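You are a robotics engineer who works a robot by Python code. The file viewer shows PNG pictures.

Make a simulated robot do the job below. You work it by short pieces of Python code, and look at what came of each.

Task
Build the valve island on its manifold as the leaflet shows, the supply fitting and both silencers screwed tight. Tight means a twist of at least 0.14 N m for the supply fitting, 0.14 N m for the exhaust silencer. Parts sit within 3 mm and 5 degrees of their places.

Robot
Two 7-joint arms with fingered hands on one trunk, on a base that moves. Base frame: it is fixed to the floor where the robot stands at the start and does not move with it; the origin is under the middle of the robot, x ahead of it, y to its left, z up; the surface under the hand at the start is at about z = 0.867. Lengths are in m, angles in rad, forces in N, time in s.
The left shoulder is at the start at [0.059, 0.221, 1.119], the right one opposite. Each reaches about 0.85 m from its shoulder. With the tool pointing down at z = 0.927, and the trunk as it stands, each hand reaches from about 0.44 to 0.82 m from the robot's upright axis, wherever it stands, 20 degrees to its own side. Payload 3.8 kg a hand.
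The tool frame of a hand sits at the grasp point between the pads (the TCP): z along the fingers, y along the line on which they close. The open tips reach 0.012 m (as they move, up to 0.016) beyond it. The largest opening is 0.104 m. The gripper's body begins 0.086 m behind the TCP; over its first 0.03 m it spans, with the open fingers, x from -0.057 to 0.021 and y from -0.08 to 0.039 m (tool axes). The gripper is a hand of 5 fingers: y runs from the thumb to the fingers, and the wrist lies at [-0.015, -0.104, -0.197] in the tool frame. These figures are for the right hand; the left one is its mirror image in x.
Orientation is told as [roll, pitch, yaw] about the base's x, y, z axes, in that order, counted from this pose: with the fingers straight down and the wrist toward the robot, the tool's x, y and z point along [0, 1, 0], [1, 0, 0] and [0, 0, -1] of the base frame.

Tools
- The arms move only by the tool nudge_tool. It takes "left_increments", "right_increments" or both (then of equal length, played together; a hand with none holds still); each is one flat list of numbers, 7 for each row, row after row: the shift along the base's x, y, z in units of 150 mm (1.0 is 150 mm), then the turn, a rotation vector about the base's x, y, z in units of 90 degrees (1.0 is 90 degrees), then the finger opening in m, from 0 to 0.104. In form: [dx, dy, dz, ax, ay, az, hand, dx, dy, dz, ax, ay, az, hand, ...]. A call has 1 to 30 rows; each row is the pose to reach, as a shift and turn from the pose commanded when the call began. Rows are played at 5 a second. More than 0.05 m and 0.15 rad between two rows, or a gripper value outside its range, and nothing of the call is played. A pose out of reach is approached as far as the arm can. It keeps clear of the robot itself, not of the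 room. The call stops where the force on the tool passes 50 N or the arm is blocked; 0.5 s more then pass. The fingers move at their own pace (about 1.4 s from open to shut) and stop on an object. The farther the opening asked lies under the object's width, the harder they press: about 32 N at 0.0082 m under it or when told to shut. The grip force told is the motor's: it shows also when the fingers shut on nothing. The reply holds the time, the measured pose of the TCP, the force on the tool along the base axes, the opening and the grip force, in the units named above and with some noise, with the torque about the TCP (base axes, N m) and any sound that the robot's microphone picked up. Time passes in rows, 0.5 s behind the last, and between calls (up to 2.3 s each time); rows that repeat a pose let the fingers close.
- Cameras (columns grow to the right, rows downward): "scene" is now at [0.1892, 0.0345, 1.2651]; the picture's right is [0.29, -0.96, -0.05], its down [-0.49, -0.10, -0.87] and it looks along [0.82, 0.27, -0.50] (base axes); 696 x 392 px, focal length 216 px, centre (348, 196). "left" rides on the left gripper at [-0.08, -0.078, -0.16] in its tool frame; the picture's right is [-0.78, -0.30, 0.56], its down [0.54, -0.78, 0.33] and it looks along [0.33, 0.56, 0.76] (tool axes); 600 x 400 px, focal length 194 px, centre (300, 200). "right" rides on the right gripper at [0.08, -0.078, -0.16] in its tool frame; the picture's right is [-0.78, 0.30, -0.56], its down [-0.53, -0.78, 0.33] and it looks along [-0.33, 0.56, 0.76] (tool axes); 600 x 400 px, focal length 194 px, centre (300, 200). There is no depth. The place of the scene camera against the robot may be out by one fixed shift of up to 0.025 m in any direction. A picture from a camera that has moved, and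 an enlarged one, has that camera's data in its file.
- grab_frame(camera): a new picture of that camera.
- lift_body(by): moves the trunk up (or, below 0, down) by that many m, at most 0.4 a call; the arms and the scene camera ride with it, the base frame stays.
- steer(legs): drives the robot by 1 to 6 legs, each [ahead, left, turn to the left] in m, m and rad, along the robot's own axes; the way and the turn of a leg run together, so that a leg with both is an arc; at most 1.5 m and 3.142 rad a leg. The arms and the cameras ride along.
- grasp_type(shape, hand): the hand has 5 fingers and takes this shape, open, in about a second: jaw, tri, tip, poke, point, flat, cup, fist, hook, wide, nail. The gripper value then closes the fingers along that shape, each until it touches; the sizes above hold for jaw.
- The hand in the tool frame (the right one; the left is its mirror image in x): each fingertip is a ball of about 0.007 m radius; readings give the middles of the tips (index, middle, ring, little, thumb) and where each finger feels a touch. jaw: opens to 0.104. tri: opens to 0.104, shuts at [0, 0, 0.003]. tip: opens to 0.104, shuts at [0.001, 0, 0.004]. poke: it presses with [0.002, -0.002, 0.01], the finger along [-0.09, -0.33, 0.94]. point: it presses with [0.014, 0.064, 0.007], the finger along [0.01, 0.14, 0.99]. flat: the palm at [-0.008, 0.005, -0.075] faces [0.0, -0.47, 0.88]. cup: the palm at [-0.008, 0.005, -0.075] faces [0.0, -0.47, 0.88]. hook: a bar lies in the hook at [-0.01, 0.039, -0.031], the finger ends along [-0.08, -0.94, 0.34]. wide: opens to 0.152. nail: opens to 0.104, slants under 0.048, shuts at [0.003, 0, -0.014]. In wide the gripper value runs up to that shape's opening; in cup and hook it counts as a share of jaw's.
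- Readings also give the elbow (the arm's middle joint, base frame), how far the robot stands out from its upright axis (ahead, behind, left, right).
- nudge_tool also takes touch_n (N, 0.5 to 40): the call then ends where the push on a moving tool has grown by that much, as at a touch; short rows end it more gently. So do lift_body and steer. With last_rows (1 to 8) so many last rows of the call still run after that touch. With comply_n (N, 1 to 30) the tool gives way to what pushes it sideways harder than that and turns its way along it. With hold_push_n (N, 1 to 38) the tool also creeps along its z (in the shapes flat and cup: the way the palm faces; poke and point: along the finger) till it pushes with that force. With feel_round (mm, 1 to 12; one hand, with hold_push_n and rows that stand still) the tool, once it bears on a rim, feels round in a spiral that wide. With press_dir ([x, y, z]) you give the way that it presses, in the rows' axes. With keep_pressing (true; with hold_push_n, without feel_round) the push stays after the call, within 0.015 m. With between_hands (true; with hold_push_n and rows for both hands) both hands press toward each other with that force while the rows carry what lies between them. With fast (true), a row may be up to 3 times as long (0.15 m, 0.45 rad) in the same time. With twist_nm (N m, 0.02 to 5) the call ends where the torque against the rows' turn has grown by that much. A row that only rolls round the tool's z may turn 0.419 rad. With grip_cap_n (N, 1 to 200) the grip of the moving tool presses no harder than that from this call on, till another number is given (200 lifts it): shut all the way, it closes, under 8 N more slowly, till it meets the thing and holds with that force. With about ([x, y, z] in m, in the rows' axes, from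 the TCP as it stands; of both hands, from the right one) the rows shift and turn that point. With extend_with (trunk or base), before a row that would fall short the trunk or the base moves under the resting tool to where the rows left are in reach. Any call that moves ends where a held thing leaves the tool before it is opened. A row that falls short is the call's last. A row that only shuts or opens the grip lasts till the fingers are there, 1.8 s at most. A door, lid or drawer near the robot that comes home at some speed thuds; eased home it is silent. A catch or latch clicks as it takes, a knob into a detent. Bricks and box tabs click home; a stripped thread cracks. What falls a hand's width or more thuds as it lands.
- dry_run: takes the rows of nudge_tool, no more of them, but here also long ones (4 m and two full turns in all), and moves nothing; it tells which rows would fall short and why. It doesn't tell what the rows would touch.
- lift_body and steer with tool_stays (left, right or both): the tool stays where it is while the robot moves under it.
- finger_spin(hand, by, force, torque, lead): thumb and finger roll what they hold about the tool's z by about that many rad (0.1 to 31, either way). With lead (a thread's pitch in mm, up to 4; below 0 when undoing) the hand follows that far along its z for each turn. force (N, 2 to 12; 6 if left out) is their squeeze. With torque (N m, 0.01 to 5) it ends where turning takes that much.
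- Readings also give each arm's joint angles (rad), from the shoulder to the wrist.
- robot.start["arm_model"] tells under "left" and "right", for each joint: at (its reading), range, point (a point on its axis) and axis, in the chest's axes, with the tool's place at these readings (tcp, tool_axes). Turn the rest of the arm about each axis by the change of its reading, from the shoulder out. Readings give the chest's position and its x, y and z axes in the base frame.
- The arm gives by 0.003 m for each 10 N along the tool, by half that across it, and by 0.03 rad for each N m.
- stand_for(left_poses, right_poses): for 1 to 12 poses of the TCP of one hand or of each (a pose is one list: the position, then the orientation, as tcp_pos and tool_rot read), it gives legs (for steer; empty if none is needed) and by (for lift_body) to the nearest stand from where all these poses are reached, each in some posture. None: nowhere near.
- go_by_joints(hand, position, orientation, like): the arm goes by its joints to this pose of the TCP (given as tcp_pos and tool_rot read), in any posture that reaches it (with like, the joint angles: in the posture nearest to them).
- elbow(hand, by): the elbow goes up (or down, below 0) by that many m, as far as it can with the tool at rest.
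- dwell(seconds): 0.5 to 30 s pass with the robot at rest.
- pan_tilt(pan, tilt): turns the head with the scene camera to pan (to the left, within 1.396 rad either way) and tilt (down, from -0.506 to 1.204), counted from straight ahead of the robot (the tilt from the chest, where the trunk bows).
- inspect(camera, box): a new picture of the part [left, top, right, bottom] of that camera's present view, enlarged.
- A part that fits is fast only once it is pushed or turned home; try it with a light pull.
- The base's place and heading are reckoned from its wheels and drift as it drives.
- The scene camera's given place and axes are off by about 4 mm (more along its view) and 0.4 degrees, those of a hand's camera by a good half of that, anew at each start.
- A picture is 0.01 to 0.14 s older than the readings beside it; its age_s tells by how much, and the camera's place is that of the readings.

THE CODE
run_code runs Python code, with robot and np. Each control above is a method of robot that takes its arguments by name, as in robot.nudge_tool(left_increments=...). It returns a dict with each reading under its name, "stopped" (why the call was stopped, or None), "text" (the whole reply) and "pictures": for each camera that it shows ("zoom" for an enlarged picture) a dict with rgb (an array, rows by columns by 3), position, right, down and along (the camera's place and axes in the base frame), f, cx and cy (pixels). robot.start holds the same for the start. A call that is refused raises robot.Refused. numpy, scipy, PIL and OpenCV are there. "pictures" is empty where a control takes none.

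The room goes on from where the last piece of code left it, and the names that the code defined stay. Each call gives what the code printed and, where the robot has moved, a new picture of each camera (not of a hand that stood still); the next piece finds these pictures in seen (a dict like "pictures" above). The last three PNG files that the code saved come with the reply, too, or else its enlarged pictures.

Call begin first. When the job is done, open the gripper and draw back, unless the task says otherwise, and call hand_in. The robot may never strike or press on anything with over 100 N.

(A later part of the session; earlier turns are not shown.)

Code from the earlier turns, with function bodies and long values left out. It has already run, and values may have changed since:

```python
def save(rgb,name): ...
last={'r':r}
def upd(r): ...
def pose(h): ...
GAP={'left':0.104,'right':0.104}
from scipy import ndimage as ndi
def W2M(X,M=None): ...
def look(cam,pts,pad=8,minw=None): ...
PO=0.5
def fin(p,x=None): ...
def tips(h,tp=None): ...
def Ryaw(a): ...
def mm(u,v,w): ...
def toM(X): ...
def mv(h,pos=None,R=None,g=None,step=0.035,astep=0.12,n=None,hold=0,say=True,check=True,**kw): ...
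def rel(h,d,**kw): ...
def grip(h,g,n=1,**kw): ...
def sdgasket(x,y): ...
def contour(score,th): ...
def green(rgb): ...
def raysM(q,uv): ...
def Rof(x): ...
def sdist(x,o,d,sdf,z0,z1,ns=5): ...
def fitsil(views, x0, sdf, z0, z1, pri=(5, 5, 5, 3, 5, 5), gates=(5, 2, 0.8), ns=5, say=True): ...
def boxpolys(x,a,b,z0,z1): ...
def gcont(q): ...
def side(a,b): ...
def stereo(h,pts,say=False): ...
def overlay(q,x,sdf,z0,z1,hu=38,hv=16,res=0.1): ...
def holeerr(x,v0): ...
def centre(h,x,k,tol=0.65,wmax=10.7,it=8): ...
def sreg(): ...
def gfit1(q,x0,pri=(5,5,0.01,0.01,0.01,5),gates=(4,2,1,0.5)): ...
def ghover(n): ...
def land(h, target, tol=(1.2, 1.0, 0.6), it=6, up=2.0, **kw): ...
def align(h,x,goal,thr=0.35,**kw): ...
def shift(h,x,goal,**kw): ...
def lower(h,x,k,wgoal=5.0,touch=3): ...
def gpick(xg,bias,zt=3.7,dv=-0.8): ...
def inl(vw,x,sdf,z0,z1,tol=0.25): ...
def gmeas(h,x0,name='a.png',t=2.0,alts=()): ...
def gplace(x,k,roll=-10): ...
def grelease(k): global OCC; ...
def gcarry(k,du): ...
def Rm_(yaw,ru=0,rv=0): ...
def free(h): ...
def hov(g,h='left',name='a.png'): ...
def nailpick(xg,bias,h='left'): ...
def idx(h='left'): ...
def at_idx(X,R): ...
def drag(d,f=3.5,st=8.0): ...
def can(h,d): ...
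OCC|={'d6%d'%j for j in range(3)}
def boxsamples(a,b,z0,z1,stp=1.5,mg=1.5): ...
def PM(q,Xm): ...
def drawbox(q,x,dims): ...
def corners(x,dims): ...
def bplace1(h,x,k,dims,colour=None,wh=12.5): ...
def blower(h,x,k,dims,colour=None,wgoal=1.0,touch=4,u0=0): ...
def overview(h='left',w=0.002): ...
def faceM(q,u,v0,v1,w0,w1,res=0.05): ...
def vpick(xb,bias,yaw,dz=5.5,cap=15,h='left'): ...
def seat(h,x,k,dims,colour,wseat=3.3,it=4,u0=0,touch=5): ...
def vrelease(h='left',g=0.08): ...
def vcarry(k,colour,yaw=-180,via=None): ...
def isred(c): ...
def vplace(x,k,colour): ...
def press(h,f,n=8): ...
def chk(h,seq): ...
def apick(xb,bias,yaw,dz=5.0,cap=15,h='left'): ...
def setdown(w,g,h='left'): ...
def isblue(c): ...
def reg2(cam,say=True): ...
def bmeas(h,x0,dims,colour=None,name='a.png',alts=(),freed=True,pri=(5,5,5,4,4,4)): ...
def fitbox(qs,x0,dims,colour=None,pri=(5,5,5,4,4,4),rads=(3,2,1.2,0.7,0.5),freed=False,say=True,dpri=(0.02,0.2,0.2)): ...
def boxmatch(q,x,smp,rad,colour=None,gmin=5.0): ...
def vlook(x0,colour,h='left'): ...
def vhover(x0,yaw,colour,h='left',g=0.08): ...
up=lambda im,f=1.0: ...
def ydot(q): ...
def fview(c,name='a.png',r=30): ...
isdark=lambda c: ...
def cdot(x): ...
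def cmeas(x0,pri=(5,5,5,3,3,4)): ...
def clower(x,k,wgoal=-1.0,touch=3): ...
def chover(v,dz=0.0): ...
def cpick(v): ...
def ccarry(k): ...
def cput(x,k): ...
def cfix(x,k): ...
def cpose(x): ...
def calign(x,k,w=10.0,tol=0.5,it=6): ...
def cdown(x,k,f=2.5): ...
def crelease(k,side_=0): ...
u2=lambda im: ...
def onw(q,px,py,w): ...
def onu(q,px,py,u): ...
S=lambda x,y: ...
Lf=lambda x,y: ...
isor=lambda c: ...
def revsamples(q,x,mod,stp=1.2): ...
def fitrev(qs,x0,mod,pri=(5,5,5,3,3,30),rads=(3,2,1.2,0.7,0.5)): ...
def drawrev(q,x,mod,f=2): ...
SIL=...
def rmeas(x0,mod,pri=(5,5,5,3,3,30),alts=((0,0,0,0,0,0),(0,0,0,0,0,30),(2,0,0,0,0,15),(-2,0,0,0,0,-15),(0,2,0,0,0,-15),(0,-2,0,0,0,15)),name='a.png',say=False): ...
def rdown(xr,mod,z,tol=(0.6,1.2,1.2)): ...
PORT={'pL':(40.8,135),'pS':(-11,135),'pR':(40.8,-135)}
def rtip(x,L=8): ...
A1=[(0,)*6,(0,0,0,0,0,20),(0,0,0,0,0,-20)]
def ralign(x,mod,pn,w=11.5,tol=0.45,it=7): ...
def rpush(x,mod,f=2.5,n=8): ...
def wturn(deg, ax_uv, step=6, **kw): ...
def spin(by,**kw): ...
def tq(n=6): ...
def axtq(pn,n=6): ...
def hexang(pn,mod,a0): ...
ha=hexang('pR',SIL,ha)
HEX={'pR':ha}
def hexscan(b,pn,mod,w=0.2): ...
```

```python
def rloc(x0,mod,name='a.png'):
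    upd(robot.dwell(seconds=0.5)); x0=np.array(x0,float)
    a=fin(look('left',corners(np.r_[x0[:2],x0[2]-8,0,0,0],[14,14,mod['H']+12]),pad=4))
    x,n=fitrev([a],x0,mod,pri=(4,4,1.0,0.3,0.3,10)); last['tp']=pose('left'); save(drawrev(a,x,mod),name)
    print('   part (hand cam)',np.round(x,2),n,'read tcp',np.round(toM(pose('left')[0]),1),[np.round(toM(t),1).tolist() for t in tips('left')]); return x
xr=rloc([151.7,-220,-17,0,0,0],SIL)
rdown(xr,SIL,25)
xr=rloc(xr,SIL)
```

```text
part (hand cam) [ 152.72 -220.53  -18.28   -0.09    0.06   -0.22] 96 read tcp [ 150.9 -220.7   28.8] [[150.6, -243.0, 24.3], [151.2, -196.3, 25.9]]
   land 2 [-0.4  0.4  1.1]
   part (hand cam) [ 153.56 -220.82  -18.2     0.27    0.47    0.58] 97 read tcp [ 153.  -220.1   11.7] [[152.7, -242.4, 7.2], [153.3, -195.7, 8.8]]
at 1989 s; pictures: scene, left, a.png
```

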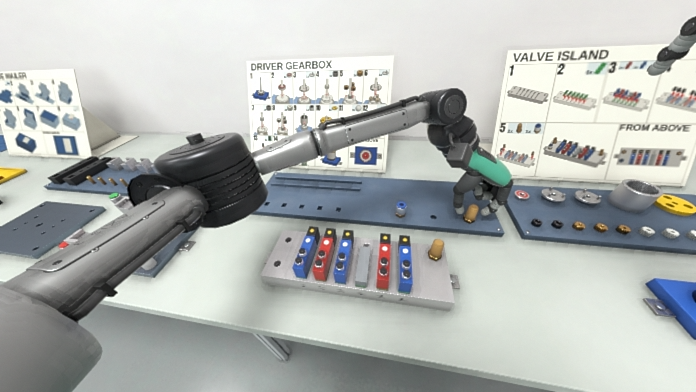

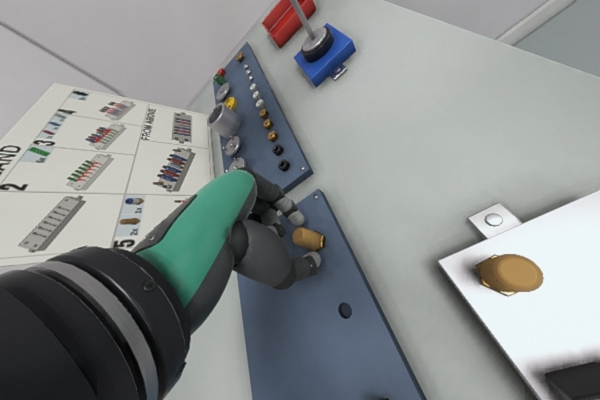

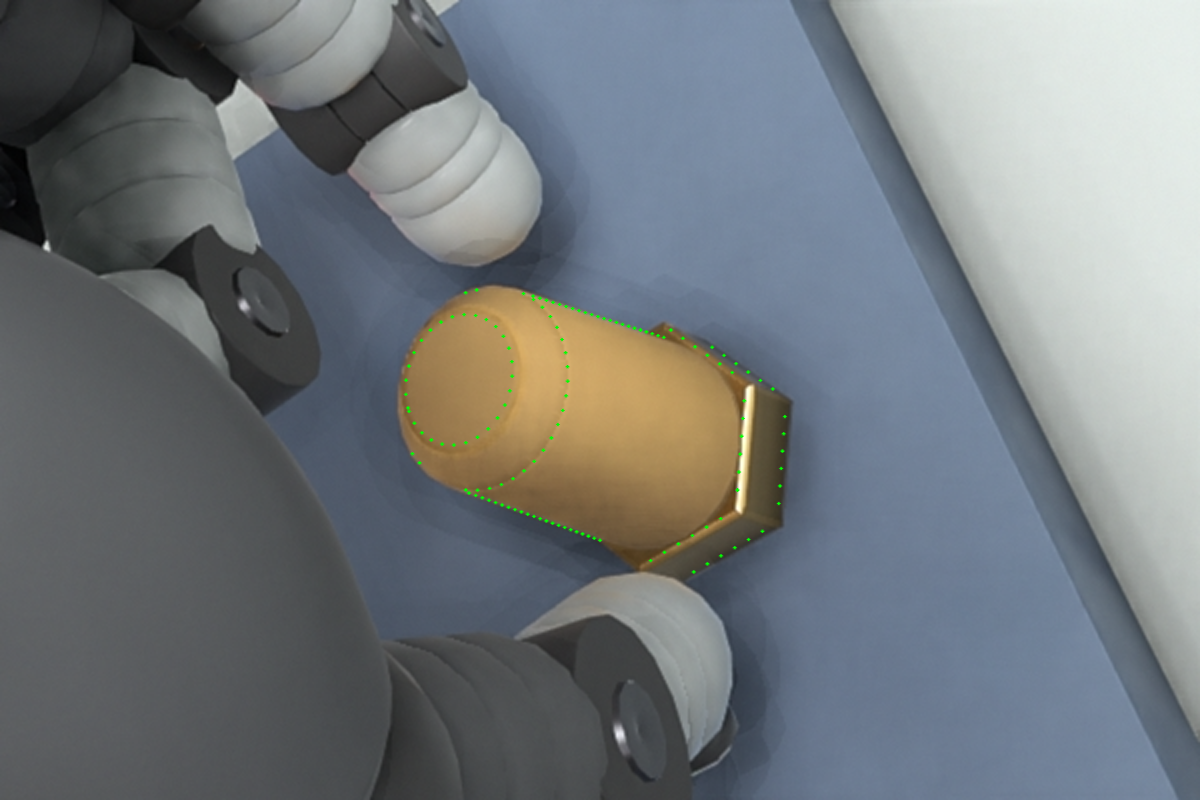

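```python
def rcarry(pn,mod,off):
    pu,pv=PORT[pn]; p=toM(pose('left')[0]); wz=22+off[2]
    mv('left',mm(p[0],p[1],wz),step=0.007,say=False)
    mv('left',mm(105,p[1]+30,wz),step=0.012,say=False); assert not free('left')
    if pn=='pL':
        mv('left',mm(105,pv,wz),step=0.015); assert not free('left')
    else:
        mv('left',mm(105,pv+35,wz),step=0.015); assert not free('left')
        mv('left',mm(pu,pv+35,wz+8),step=0.01); assert not free('left')
    mv('left',mm(*(np.array([pu,pv,15])+off)),step=0.008,hold=2); OCC.add(pn)
    return rmeas(np.r_[toM(pose('left')[0])-off,0,0,0],mod,say=True)
off=toM(pose('left')[0])-xr[:3]; print(off)
grip('left',0.0,n=6,grip_cap_n=8)
rel('left',(0,0,15),step=0.003,touch_n=8); assert not free('left')
xr=rcarry('pL',SIL,off)
```

```text
[-0.5838  0.6832 29.9172]
l t=1993 M[ 153.9 -220.1   11.1] rot[ -0.2   0.  -90.2] F[0.04, 0.24, 0.09] gap 13.9 grip 8.3 q[ 1.6  0.2 -1.4  1.2  1.7 -1.1 -0.6] elb 1.08 | left_touch: [[-0.0009, 0.0094, 0.0047], -, -, -, [-0.0018, -0.0092, 0.0033]]
l t=1995 M[ 155.4 -220.8   27.3] rot[ -0.2   0.  -90.2] F[0.2, -0.2, 0.2] gap 13.4 grip 7.9 q[ 1.6  0.2 -1.4  1.2  1.7 -1.1 -0.5] elb 1.08 | left_touch: [[-0.001, 0.0096, 0.0042], -, -, -, [-0.0017, -0.0092, 0.0035]]
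l t=2003 M[105.2 136.   51.9] rot[ -0.2  -0.1 -90.2] F[-0.9, 0.3, -0.4] gap 13.4 grip 8.0 q[ 1.5  1.3 -1.2  1.8  2.  -1.3 -1. ] elb 1.10 | left_touch: [[-0.0013, 0.0091, 0.0041], -, -, -, [-0.0025, -0.009, 0.0031]]
l t=2005 M[ 39.9 135.3  45.1] rot[ -0.2   0.  -90.2] F[-0.69, 0.26, -0.72] gap 13.4 grip 8.1 q[ 1.4  1.5 -1.2  2.1  2.1 -1.2 -0.9] elb 1.11 | left_touch: [[-0.0008, 0.0089, 0.0039], -, -, -, [-0.0024, -0.0088, 0.0031]]
   reg left 671 inl 563 med 0.098 x [-1.15 -0.36  1.16] [-0.05  0.15 -0.08]
   reg scene 685 inl 562 med 0.107 x [-0.09 -1.23  0.22] [-0.19  0.01  0.02]
   part [ 38.55 135.41  17.9    0.5    1.11   1.99] inl 140 | true tcp [ 40.4 134.1  44.5] read [ 39.7 135.1  44.9] tips [[39.1, 119.3, 40.4], [39.8, 147.7, 42.0]]
at 2009 s; pictures: scene, left, a.png
```

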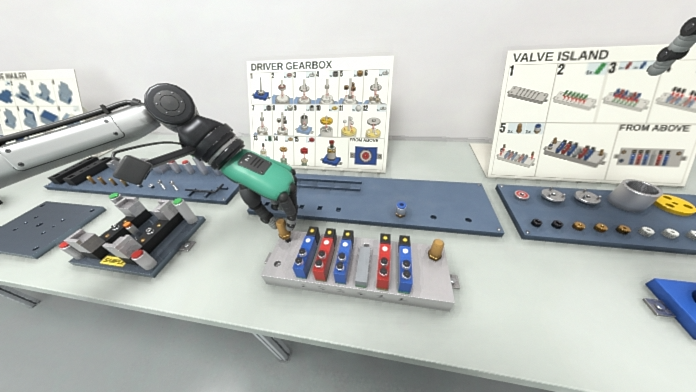

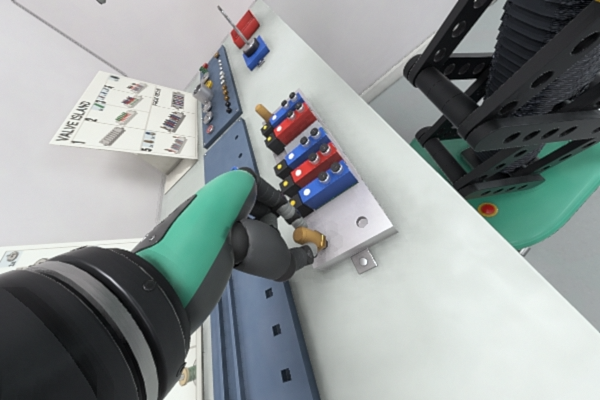

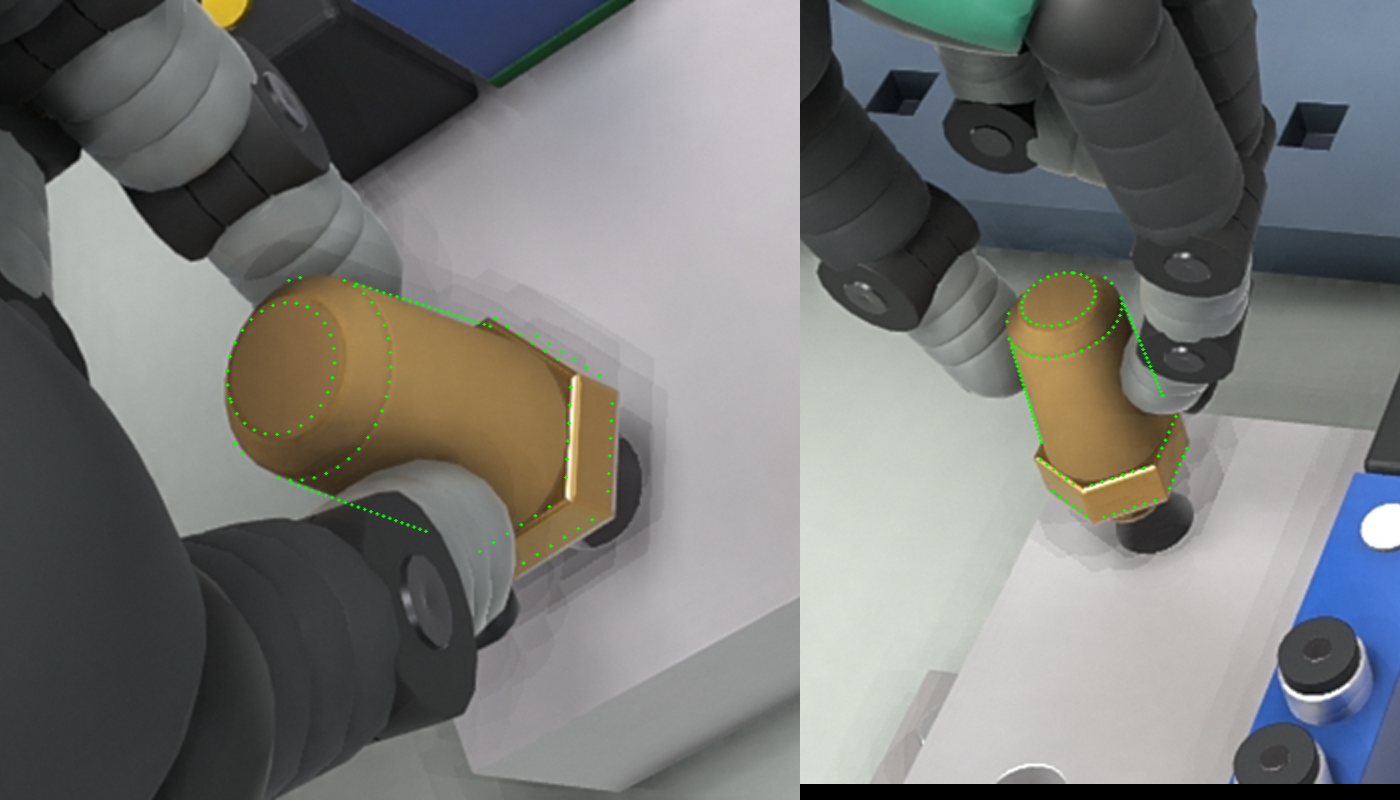

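```python
a,b=last['ab']
for d in ((0,0,0,0,0,0),(0,0,-2,0,0,0),(1,0,-3,0,0,0),(1,-1,-2,0,0,0),(2,0,-2,0,0,0)):
    x,n=fitrev([a,b],np.array([38.5,135.4,17.9,0,0,1])+d,SIL,pri=(5,5,5,1,1,5),rads=(1.5,1.0,0.7,0.5)); print(np.round(x,2),n)
x,n=fitrev([a,b],np.array([39.5,135,15.6,0,0,1]),SIL,pri=(5,5,5,1,1,5),rads=(1.5,1.0,0.7,0.5)); print(np.round(x,2),n)
save(side(drawrev(a,x,SIL)[:,200:1000],drawrev(b,x,SIL)[:,400:1000]),'a.png')
```

```text
[ 38.61 135.48  17.86   0.61   1.03   1.89] 137
[ 38.94 135.94  17.54   1.68   0.44   3.37] 121
[ 38.92 135.94  17.54   1.68   0.47   3.52] 125
[ 38.73 135.93  17.63   1.59   0.72   4.18] 125
[ 38.88 135.93  17.56   1.64   0.53   3.78] 131
[ 38.46 135.4   17.92   0.53   1.22   2.14] 124
at 2009 s; pictures: a.png
```

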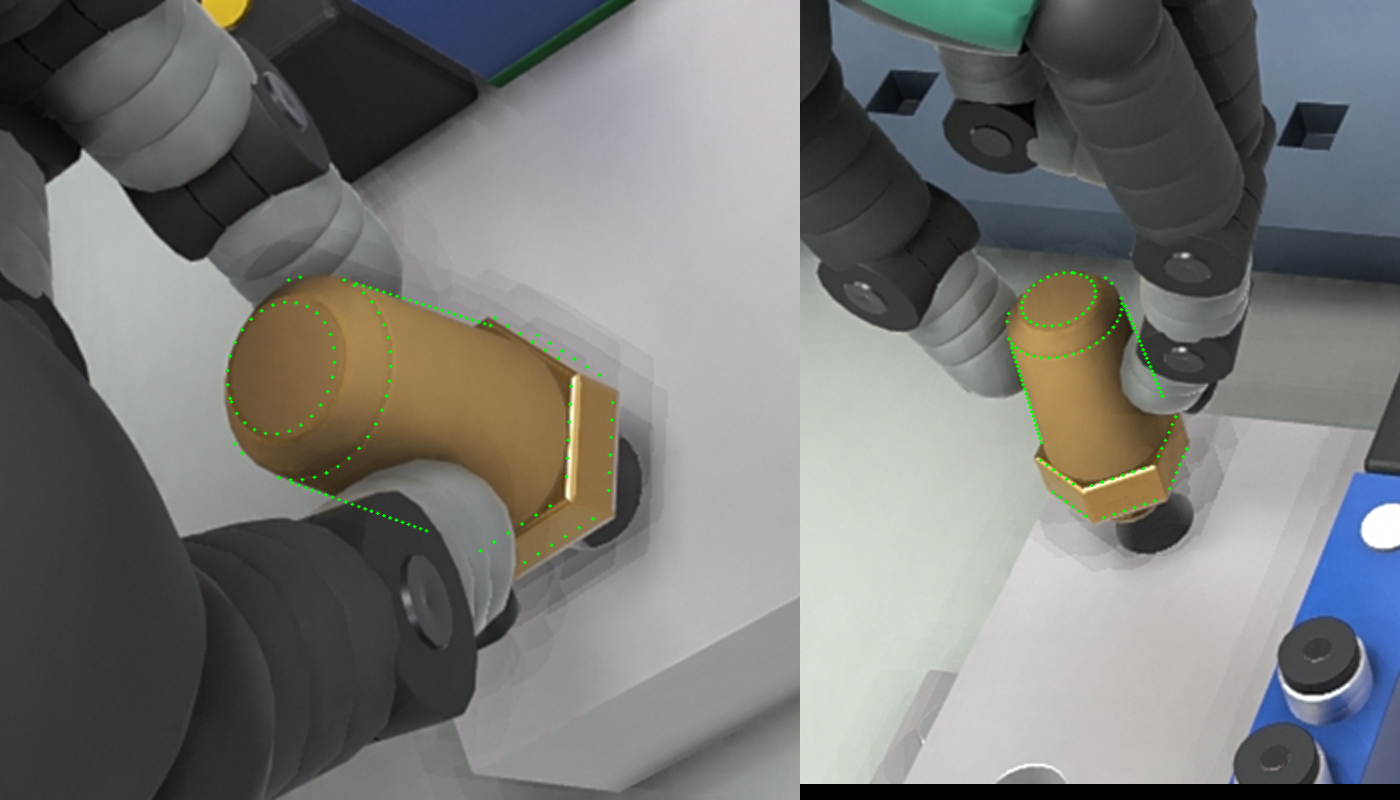

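```python
xr=np.array([38.7,135.6,17.7,1,0.8,2.5])
xr=ralign(xr,SIL,'pL',w=12,tol=0.5); xr=rpush(xr,SIL,2.5,n=10)
```

```text
part [ 41.01 133.75  11.22  -1.83   1.71  -0.95] inl 127 | true tcp [ 45.2 134.6  35.9] read [ 44.3 134.6  37.7] tips [[44.0, 122.0, 32.0], [46.8, 149.7, 32.6]]
   part [ 41.72 136.34  11.19   1.76   1.16  -2.78] inl 125 | true tcp [ 44.2 135.2  39.5] read [ 43.7 135.6  39.5] tips [[43.8, 121.3, 35.8], [43.2, 148.6, 36.4]]
   part [ 40.06 133.93  13.47   0.05   1.88   3.42] inl 132 | true tcp [ 44.6 133.9  39.9] read [ 42.8 134.4  41.2] tips [[43.2, 119.5, 36.3], [44.3, 147.4, 36.8]]
   part [ 41.17 135.36  11.59   0.39   1.27   1.14] inl 139 | true tcp [ 43.1 134.2  36.5] read [ 42.6 135.3  38.9] tips [[41.8, 119.8, 33.0], [42.7, 148.4, 33.5]]
   aligned 4 [ 40.99 135.41   3.59]
l t=2038 M[ 41.8 135.5  34. ] rot[ -0.2   0.  -90.2] F[-0.46, 0.01, 0.72] gap 13.9 grip 8.2 q[ 1.4  1.5 -1.2  2.1  2.1 -1.2 -0.9] elb 1.11 | left_touch: [[-0.0017, 0.0091, 0.0035], -, -, -, [-0.0011, -0.0092, 0.0033]]
   part [ 40.64 134.71   6.82  -0.36   0.67   2.04] inl 124 | true tcp [ 42.9 134.4  33.4] read [ 41.8 135.5  34. ] tips [[41.5, 120.0, 29.8], [42.4, 148.6, 30.4]]
at 2042 s; pictures: scene, left, a.png
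```

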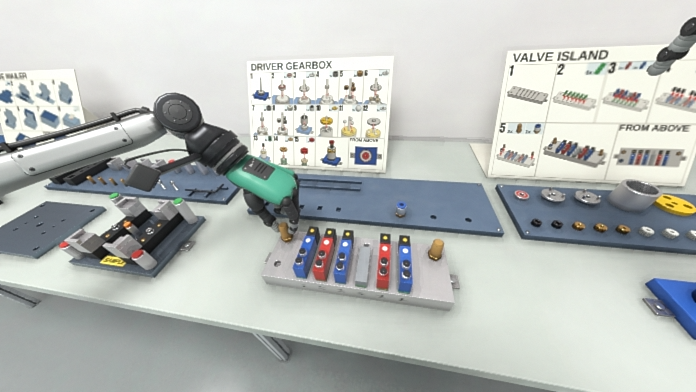

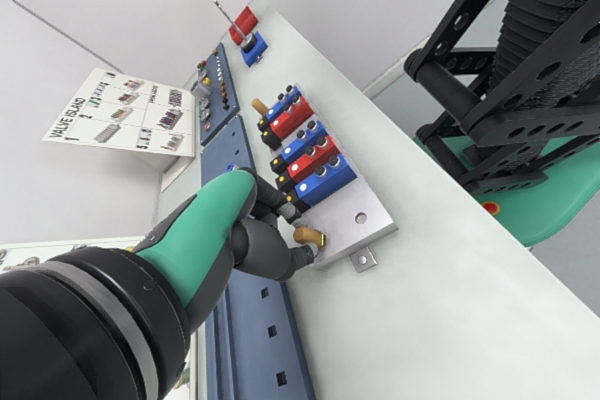

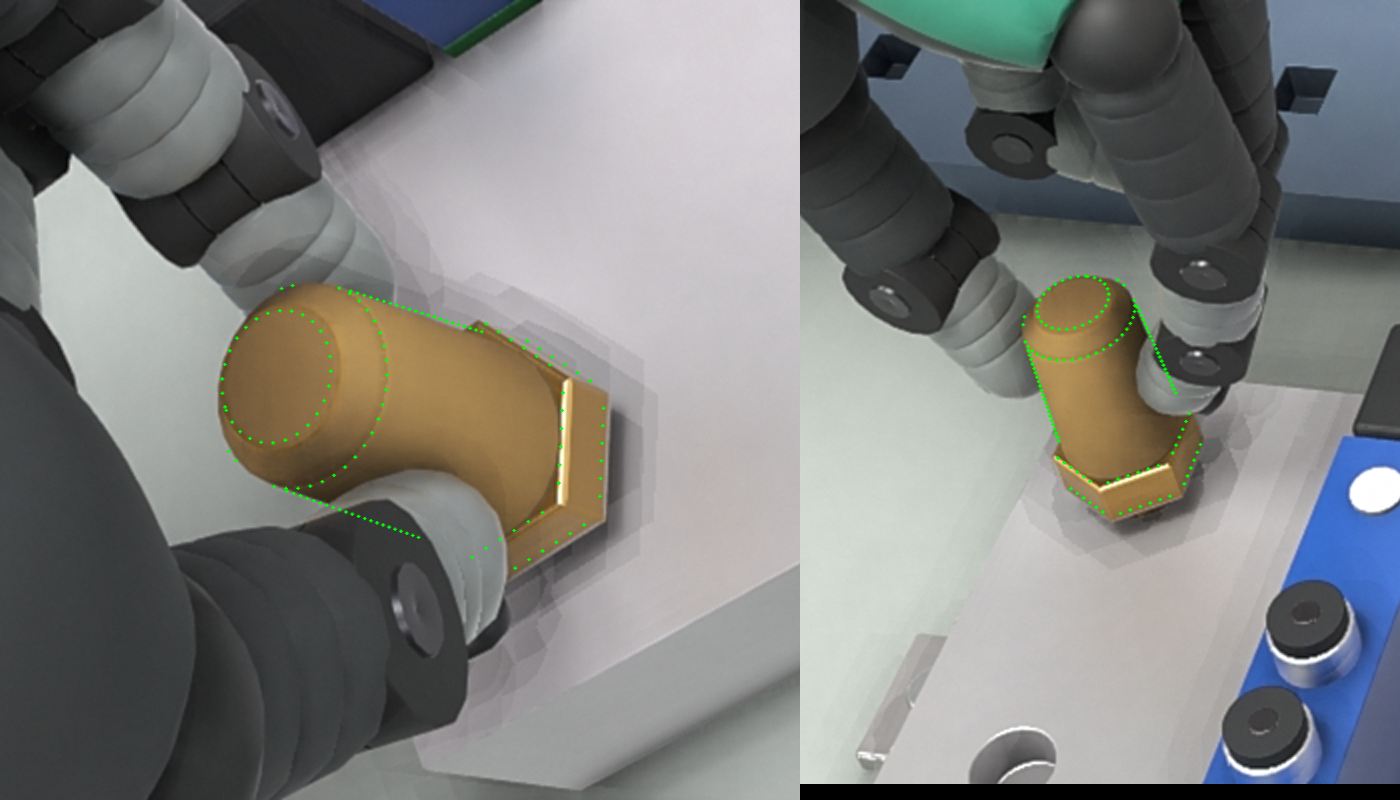

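```python
chk('left',[((41.8,135.5,34),-150)])
xr=rpush(xr,SIL,3.0,n=8)
r=wturn(-60,PORT['pL'],hold_push_n=2.5,twist_nm=0.12)
x0=xr.copy(); x0[5]-=55; xr=rmeas(x0,SIL,alts=A1)
```

```text
((41.8, 135.5, 34), -150) 3 every row is in reach
l t=2046 M[ 41.6 135.4  33.9] rot[ -0.2   0.  -90.2] F[-1.01, 0.07, 2.31] gap 14.1 grip 8.1 q[ 1.4  1.5 -1.2  2.1  2.1 -1.2 -0.9] elb 1.11 | left_touch: [[-0.001, 0.0091, 0.004], -, -, -, [-0.0022, -0.0082, 0.0029]]
   part [ 40.61 134.74   6.72  -0.33   0.79   2.17] inl 120 | true tcp [ 42.6 134.3  33.2] read [ 41.6 135.4  33.9] tips [[42.4, 120.8, 29.1], [42.2, 148.5, 30.2]]
l t=2054 M[ 41.4 133.7  33.6] rot[   0.2   -0.1 -150.2] F[-1.38, -0.18, 1.91] gap 13.9 grip 8.1 q[ 1.4  1.1 -1.1  1.8  2.1 -1.9 -1.7] elb 1.07 | left_touch: [[0.0003, 0.0098, 0.0032], -, -, -, [-0.0008, -0.009, 0.0031]]
   torque [0.0, 0.0, 0.02]
   part [ 41.15 135.21   5.49   1.33   1.09 -55.62] inl 91 | true tcp [ 40.5 132.5  32.5] read [ 41.4 133.6  33.6] tips [[28.3, 127.1, 28.8], [52.4, 138.8, 29.8]]
at 2057 s; pictures: scene, left, a.png
```

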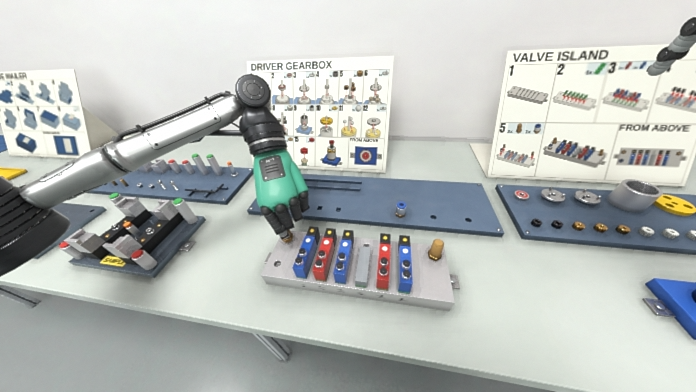

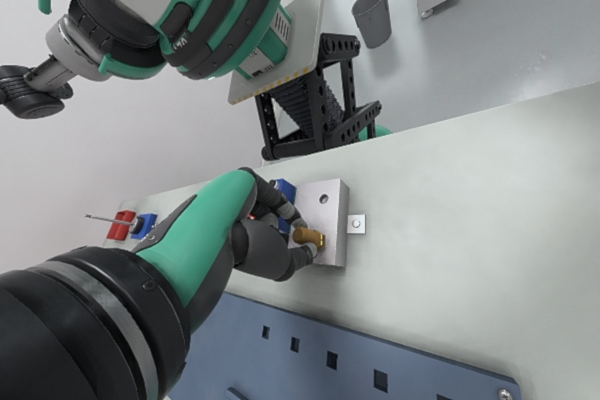

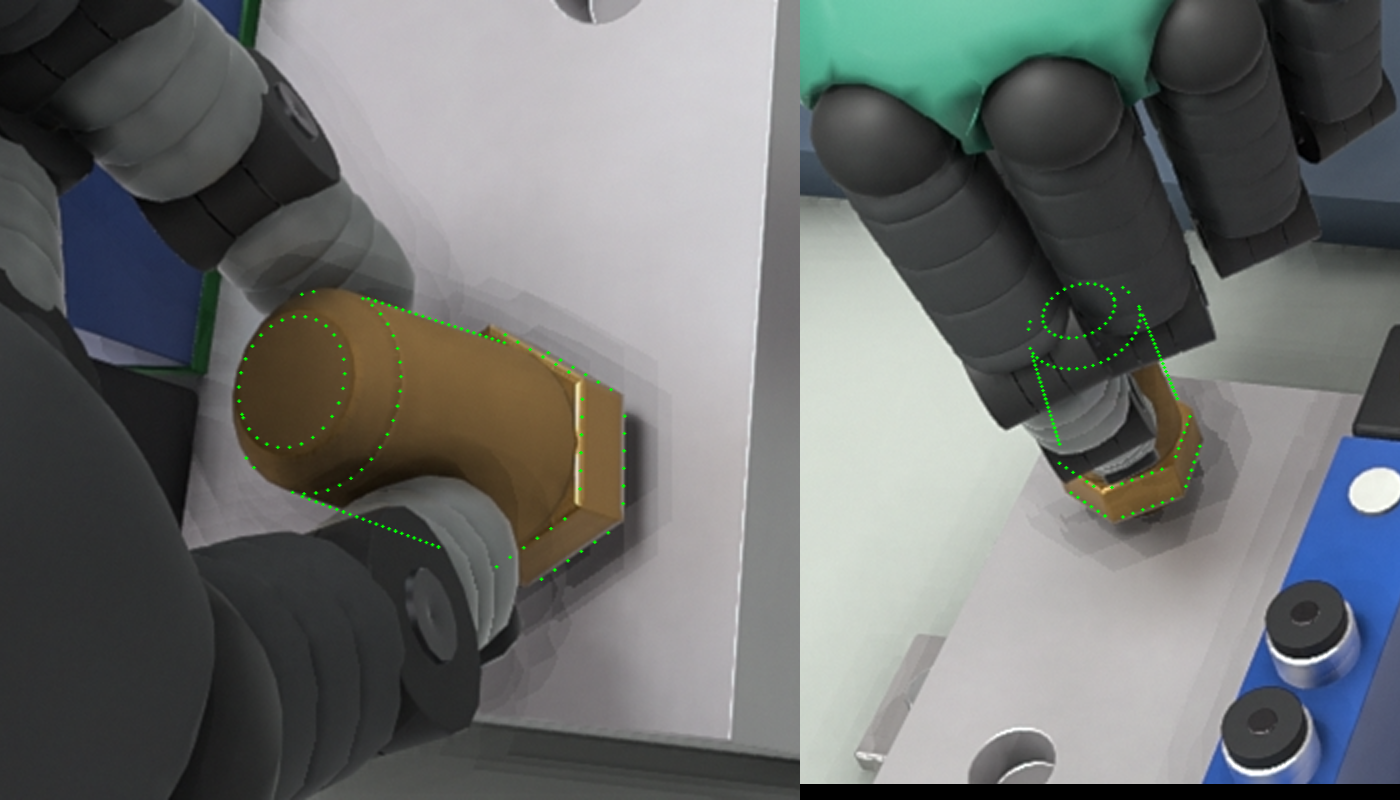

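```python
grip('left',0.028,n=2); assert free('left')
mv('left',pose('left')[0],R=Ryaw(-90),astep=0.1,hold=1)
xr=rmeas(xr,SIL,alts=A1)
rdown(np.r_[PORT['pL'],xr[2],0,0,0],SIL,24,tol=(0.6,0.8,1.2))
xr=rmeas(xr,SIL,alts=A1)
r=spin(11,lead=2.4,force=6)
xr=rmeas([*PORT['pL'],1.5,0,0,0],SIL)
```

```text
l t=2061 M[ 41.5 134.7  33.4] rot[   0.1   -0.1 -150.1] F[-0.19, -0.39, 0.54] gap 29.0 grip 0.1 q[ 1.4  1.1 -1.1  1.8  2.1 -1.9 -1.7] elb 1.07
l t=2064 M[ 41.6 136.4  32.1] rot[ -0.2   0.3 -89.8] F[-0.8, 0.1, -0.8] gap 29.0 grip 0.1 q[ 1.3  1.5 -1.1  2.1  2.  -1.2 -0.9] elb 1.11
   part [ 40.33 134.72   6.41  -1.24   0.3  -55.08] inl 148 | true tcp [ 41.2 134.6  30.7] read [ 41.5 136.5  32.3] tips [[41.5, 114.7, 26.1], [41.6, 157.3, 27.8]]
   land 1 [-0.5 -0.2 -0.2]
   part [ 40.13 134.88   6.69  -0.95   0.59 -52.33] inl 148 | true tcp [ 43.5 135.6  33.3] read [ 41.  136.8  35.1] tips [[43.7, 115.7, 28.7], [43.8, 158.3, 30.4]]
l t=2117 M[ 41.3 135.9  32.1] rot[ -0.3   0.3 -90.1] F[0.11, -0.89, 0.0] gap 23.1 grip 0.1 q[ 1.3  1.5 -1.1  2.1  2.1 -1.2 -0.9] elb 1.11 | fingers rolled: 10.978 | strokes: 19
['fingers rolled: 10.978', 'strokes: 19']
   part [ 40.41 134.52   1.77  -0.85   0.6  -20.  ] inl 135 | true tcp [ 43.5 135.6  31.4] read [ 41.3 135.8  32.1] tips [[42.4, 117.5, 28.0], [43.6, 154.5, 29.6]]
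at 2121 s; pictures: scene, left, a.png
```

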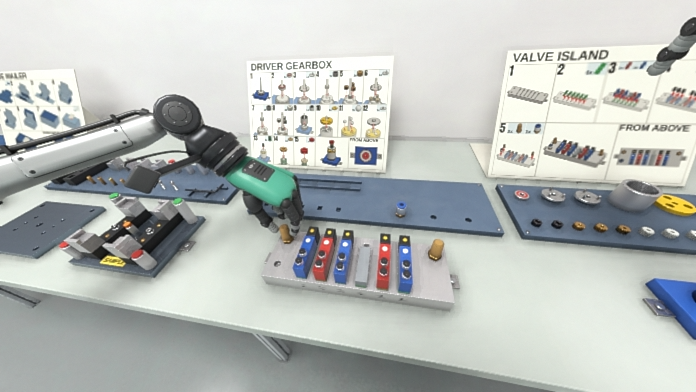

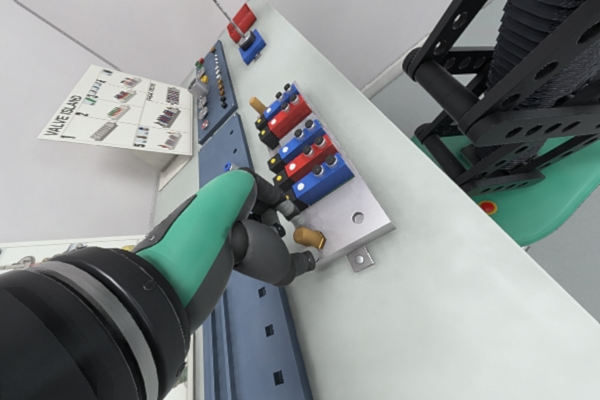

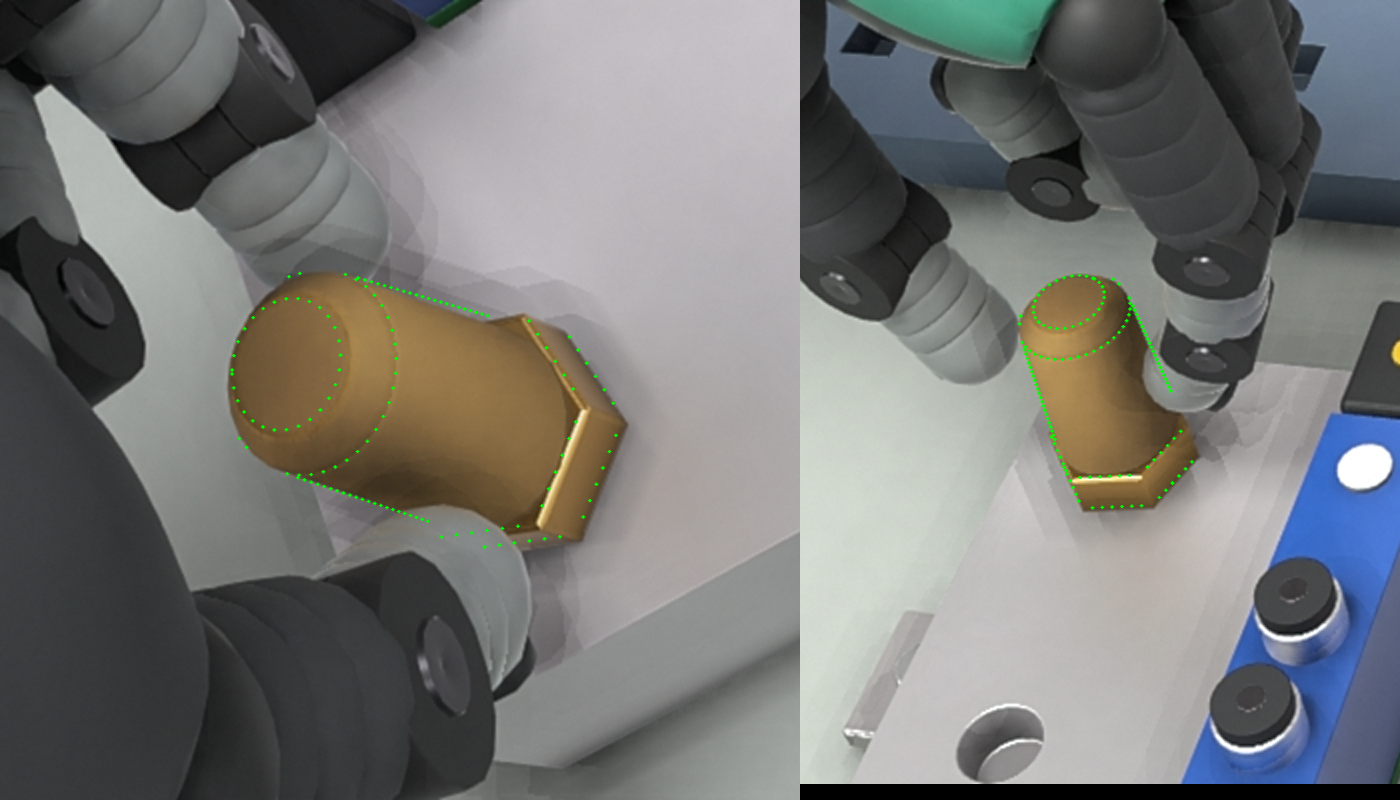

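```python
GAP['left']=0.028; grip('left',0.028)
def rcentre(pn,mod,z,x0,tol=0.8,it=4):
    x=x0
    for i in range(it):
        rdown(np.r_[PORT[pn],x[2],0,0,0],mod,z,tol=(0.6,0.6,1.2)); x=rmeas(np.r_[PORT[pn],x[2],0,0,x[5]],mod,alts=A1,pri=(2,2,3,1,1,20))
        c=toM(last['tp'][0]+last['tp'][1]@np.array([-0.0003,0,0.0034]))
        if np.hypot(c[0]-PORT[pn][0],c[1]-PORT[pn][1])<tol*1.4: break
    return x
xr=rcentre('pL',SIL,23,xr)
r=spin(4.5,lead=2.4,force=6)
xr=rmeas([*PORT['pL'],0.5,0,0,0],SIL)
```

```text
l t=2124 M[ 41.3 135.9  32.1] rot[ -0.3   0.3 -90.1] F[0.09, 0.16, -0.24] gap 24.9 grip 0.0 q[ 1.3  1.5 -1.1  2.1  2.1 -1.2 -0.9] elb 1.11
   land 5 [-1.1 -0.5 -1.3]
   part [ 40.13 134.82   1.96  -0.48   0.9  -20.73] inl 137 | true tcp [ 38.8 135.2  26. ] read [ 37.8 134.7  27.5] tips [[38.5, 114.1, 21.6], [39.1, 157.4, 23.0]]
   land 5 [-0.9 -1.  -0. ]
   part [ 40.36 134.53   1.83  -0.86   0.64 -19.69] inl 135 | true tcp [ 40.9 132.7  29.5] read [ 39.3 133.5  29.8] tips [[40.6, 111.7, 25.0], [41.2, 155.0, 26.4]]
   land 3 [ 0.5  0.4 -0.4]
   part [ 40.29 135.39   1.7    0.35   1.32 -19.72] inl 141 | true tcp [ 40.9 135.6  27.2] read [ 40.  136.   28.1] tips [[40.6, 114.5, 22.8], [41.1, 157.8, 24.1]]
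l t=2182 M[ 39.  135.3  29.1] rot[  -0.1   -0.1 -143.7] F[-0.48, 0.77, 0.06] gap 18.3 grip 0.1 q[ 1.1  1.  -0.8  1.8  2.  -1.9 -1.6] elb 1.04 | fingers rolled: 4.503 | strokes: 8
['fingers rolled: 4.503', 'strokes: 8']
   part [ 40.71 135.03   0.42   1.48  -0.47  22.4 ] inl 96 | true tcp [ 39.6 133.4  28.2] read [ 39.  135.3  29.1] tips [[26.7, 123.8, 24.1], [53.0, 144.1, 25.6]]
at 2186 s; pictures: scene, left, a.png
```

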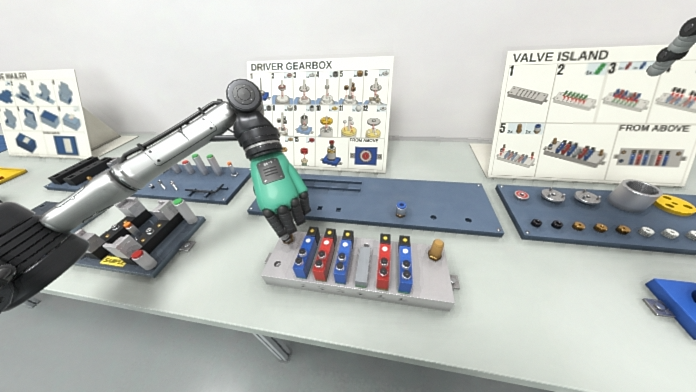

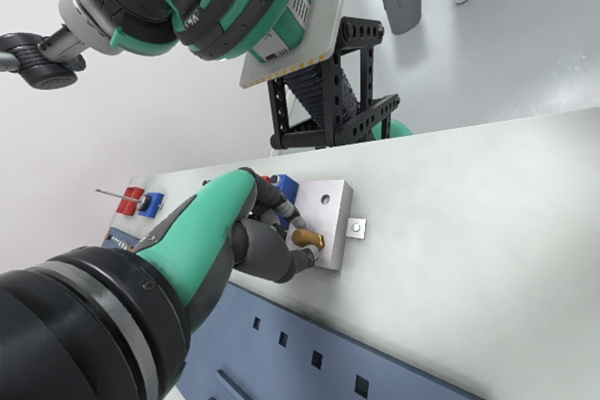

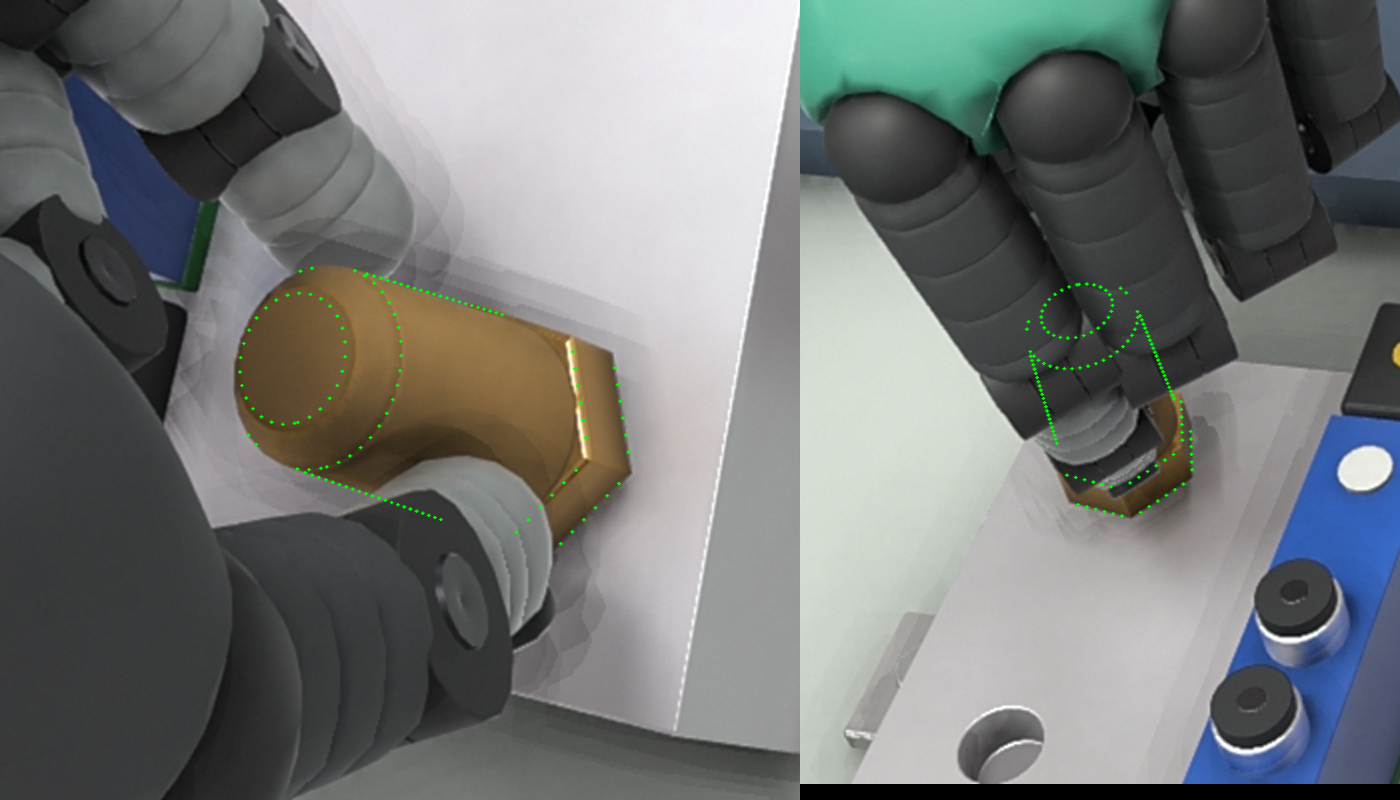

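```python
grip('left',0.03,n=2); assert free('left')
mv('left',pose('left')[0],R=Ryaw(-80),astep=0.1,hold=1)
xr=rmeas([*PORT['pL'],0.3,0,0,22],SIL,alts=A1,pri=(2,2,3,1,1,20))
xr=rcentre('pL',SIL,22,xr); print('hex',hexscan(last['ab'][1],'pL',SIL))
```

```text
l t=2189 M[ 39.  135.3  29.1] rot[  -0.1   -0.1 -143.7] F[0.41, 0.21, -0.33] gap 29.5 grip 0.0 q[ 1.1  1.  -0.8  1.8  2.  -1.9 -1.6] elb 1.04
l t=2192 M[ 38.2 135.1  27.9] rot[ -0.1   0.  -80.3] F[-0.2, -0.4, -0.8] gap 29.5 grip 0.0 q[ 0.9  1.5 -0.7  2.2  2.  -1.1 -0.8] elb 1.11
   part [ 39.91 134.68   1.77   0.24   1.51  22.95] inl 150 | true tcp [ 40.1 135.3  27.2] read [ 38.4 135.3  27.9] tips [[43.6, 114.4, 23.4], [36.1, 157.9, 24.2]]
   land 5 [ 0.2 -0.4  0. ]
   part [ 40.22 134.48   1.66  -0.22   1.4   22.85] inl 147 | true tcp [ 40.5 134.4  26.7] read [ 39.7 134.8  27.9] tips [[44.0, 113.4, 23.0], [36.6, 156.9, 23.7]]
hex 22.0
at 2206 s; pictures: scene, left, a.png
```

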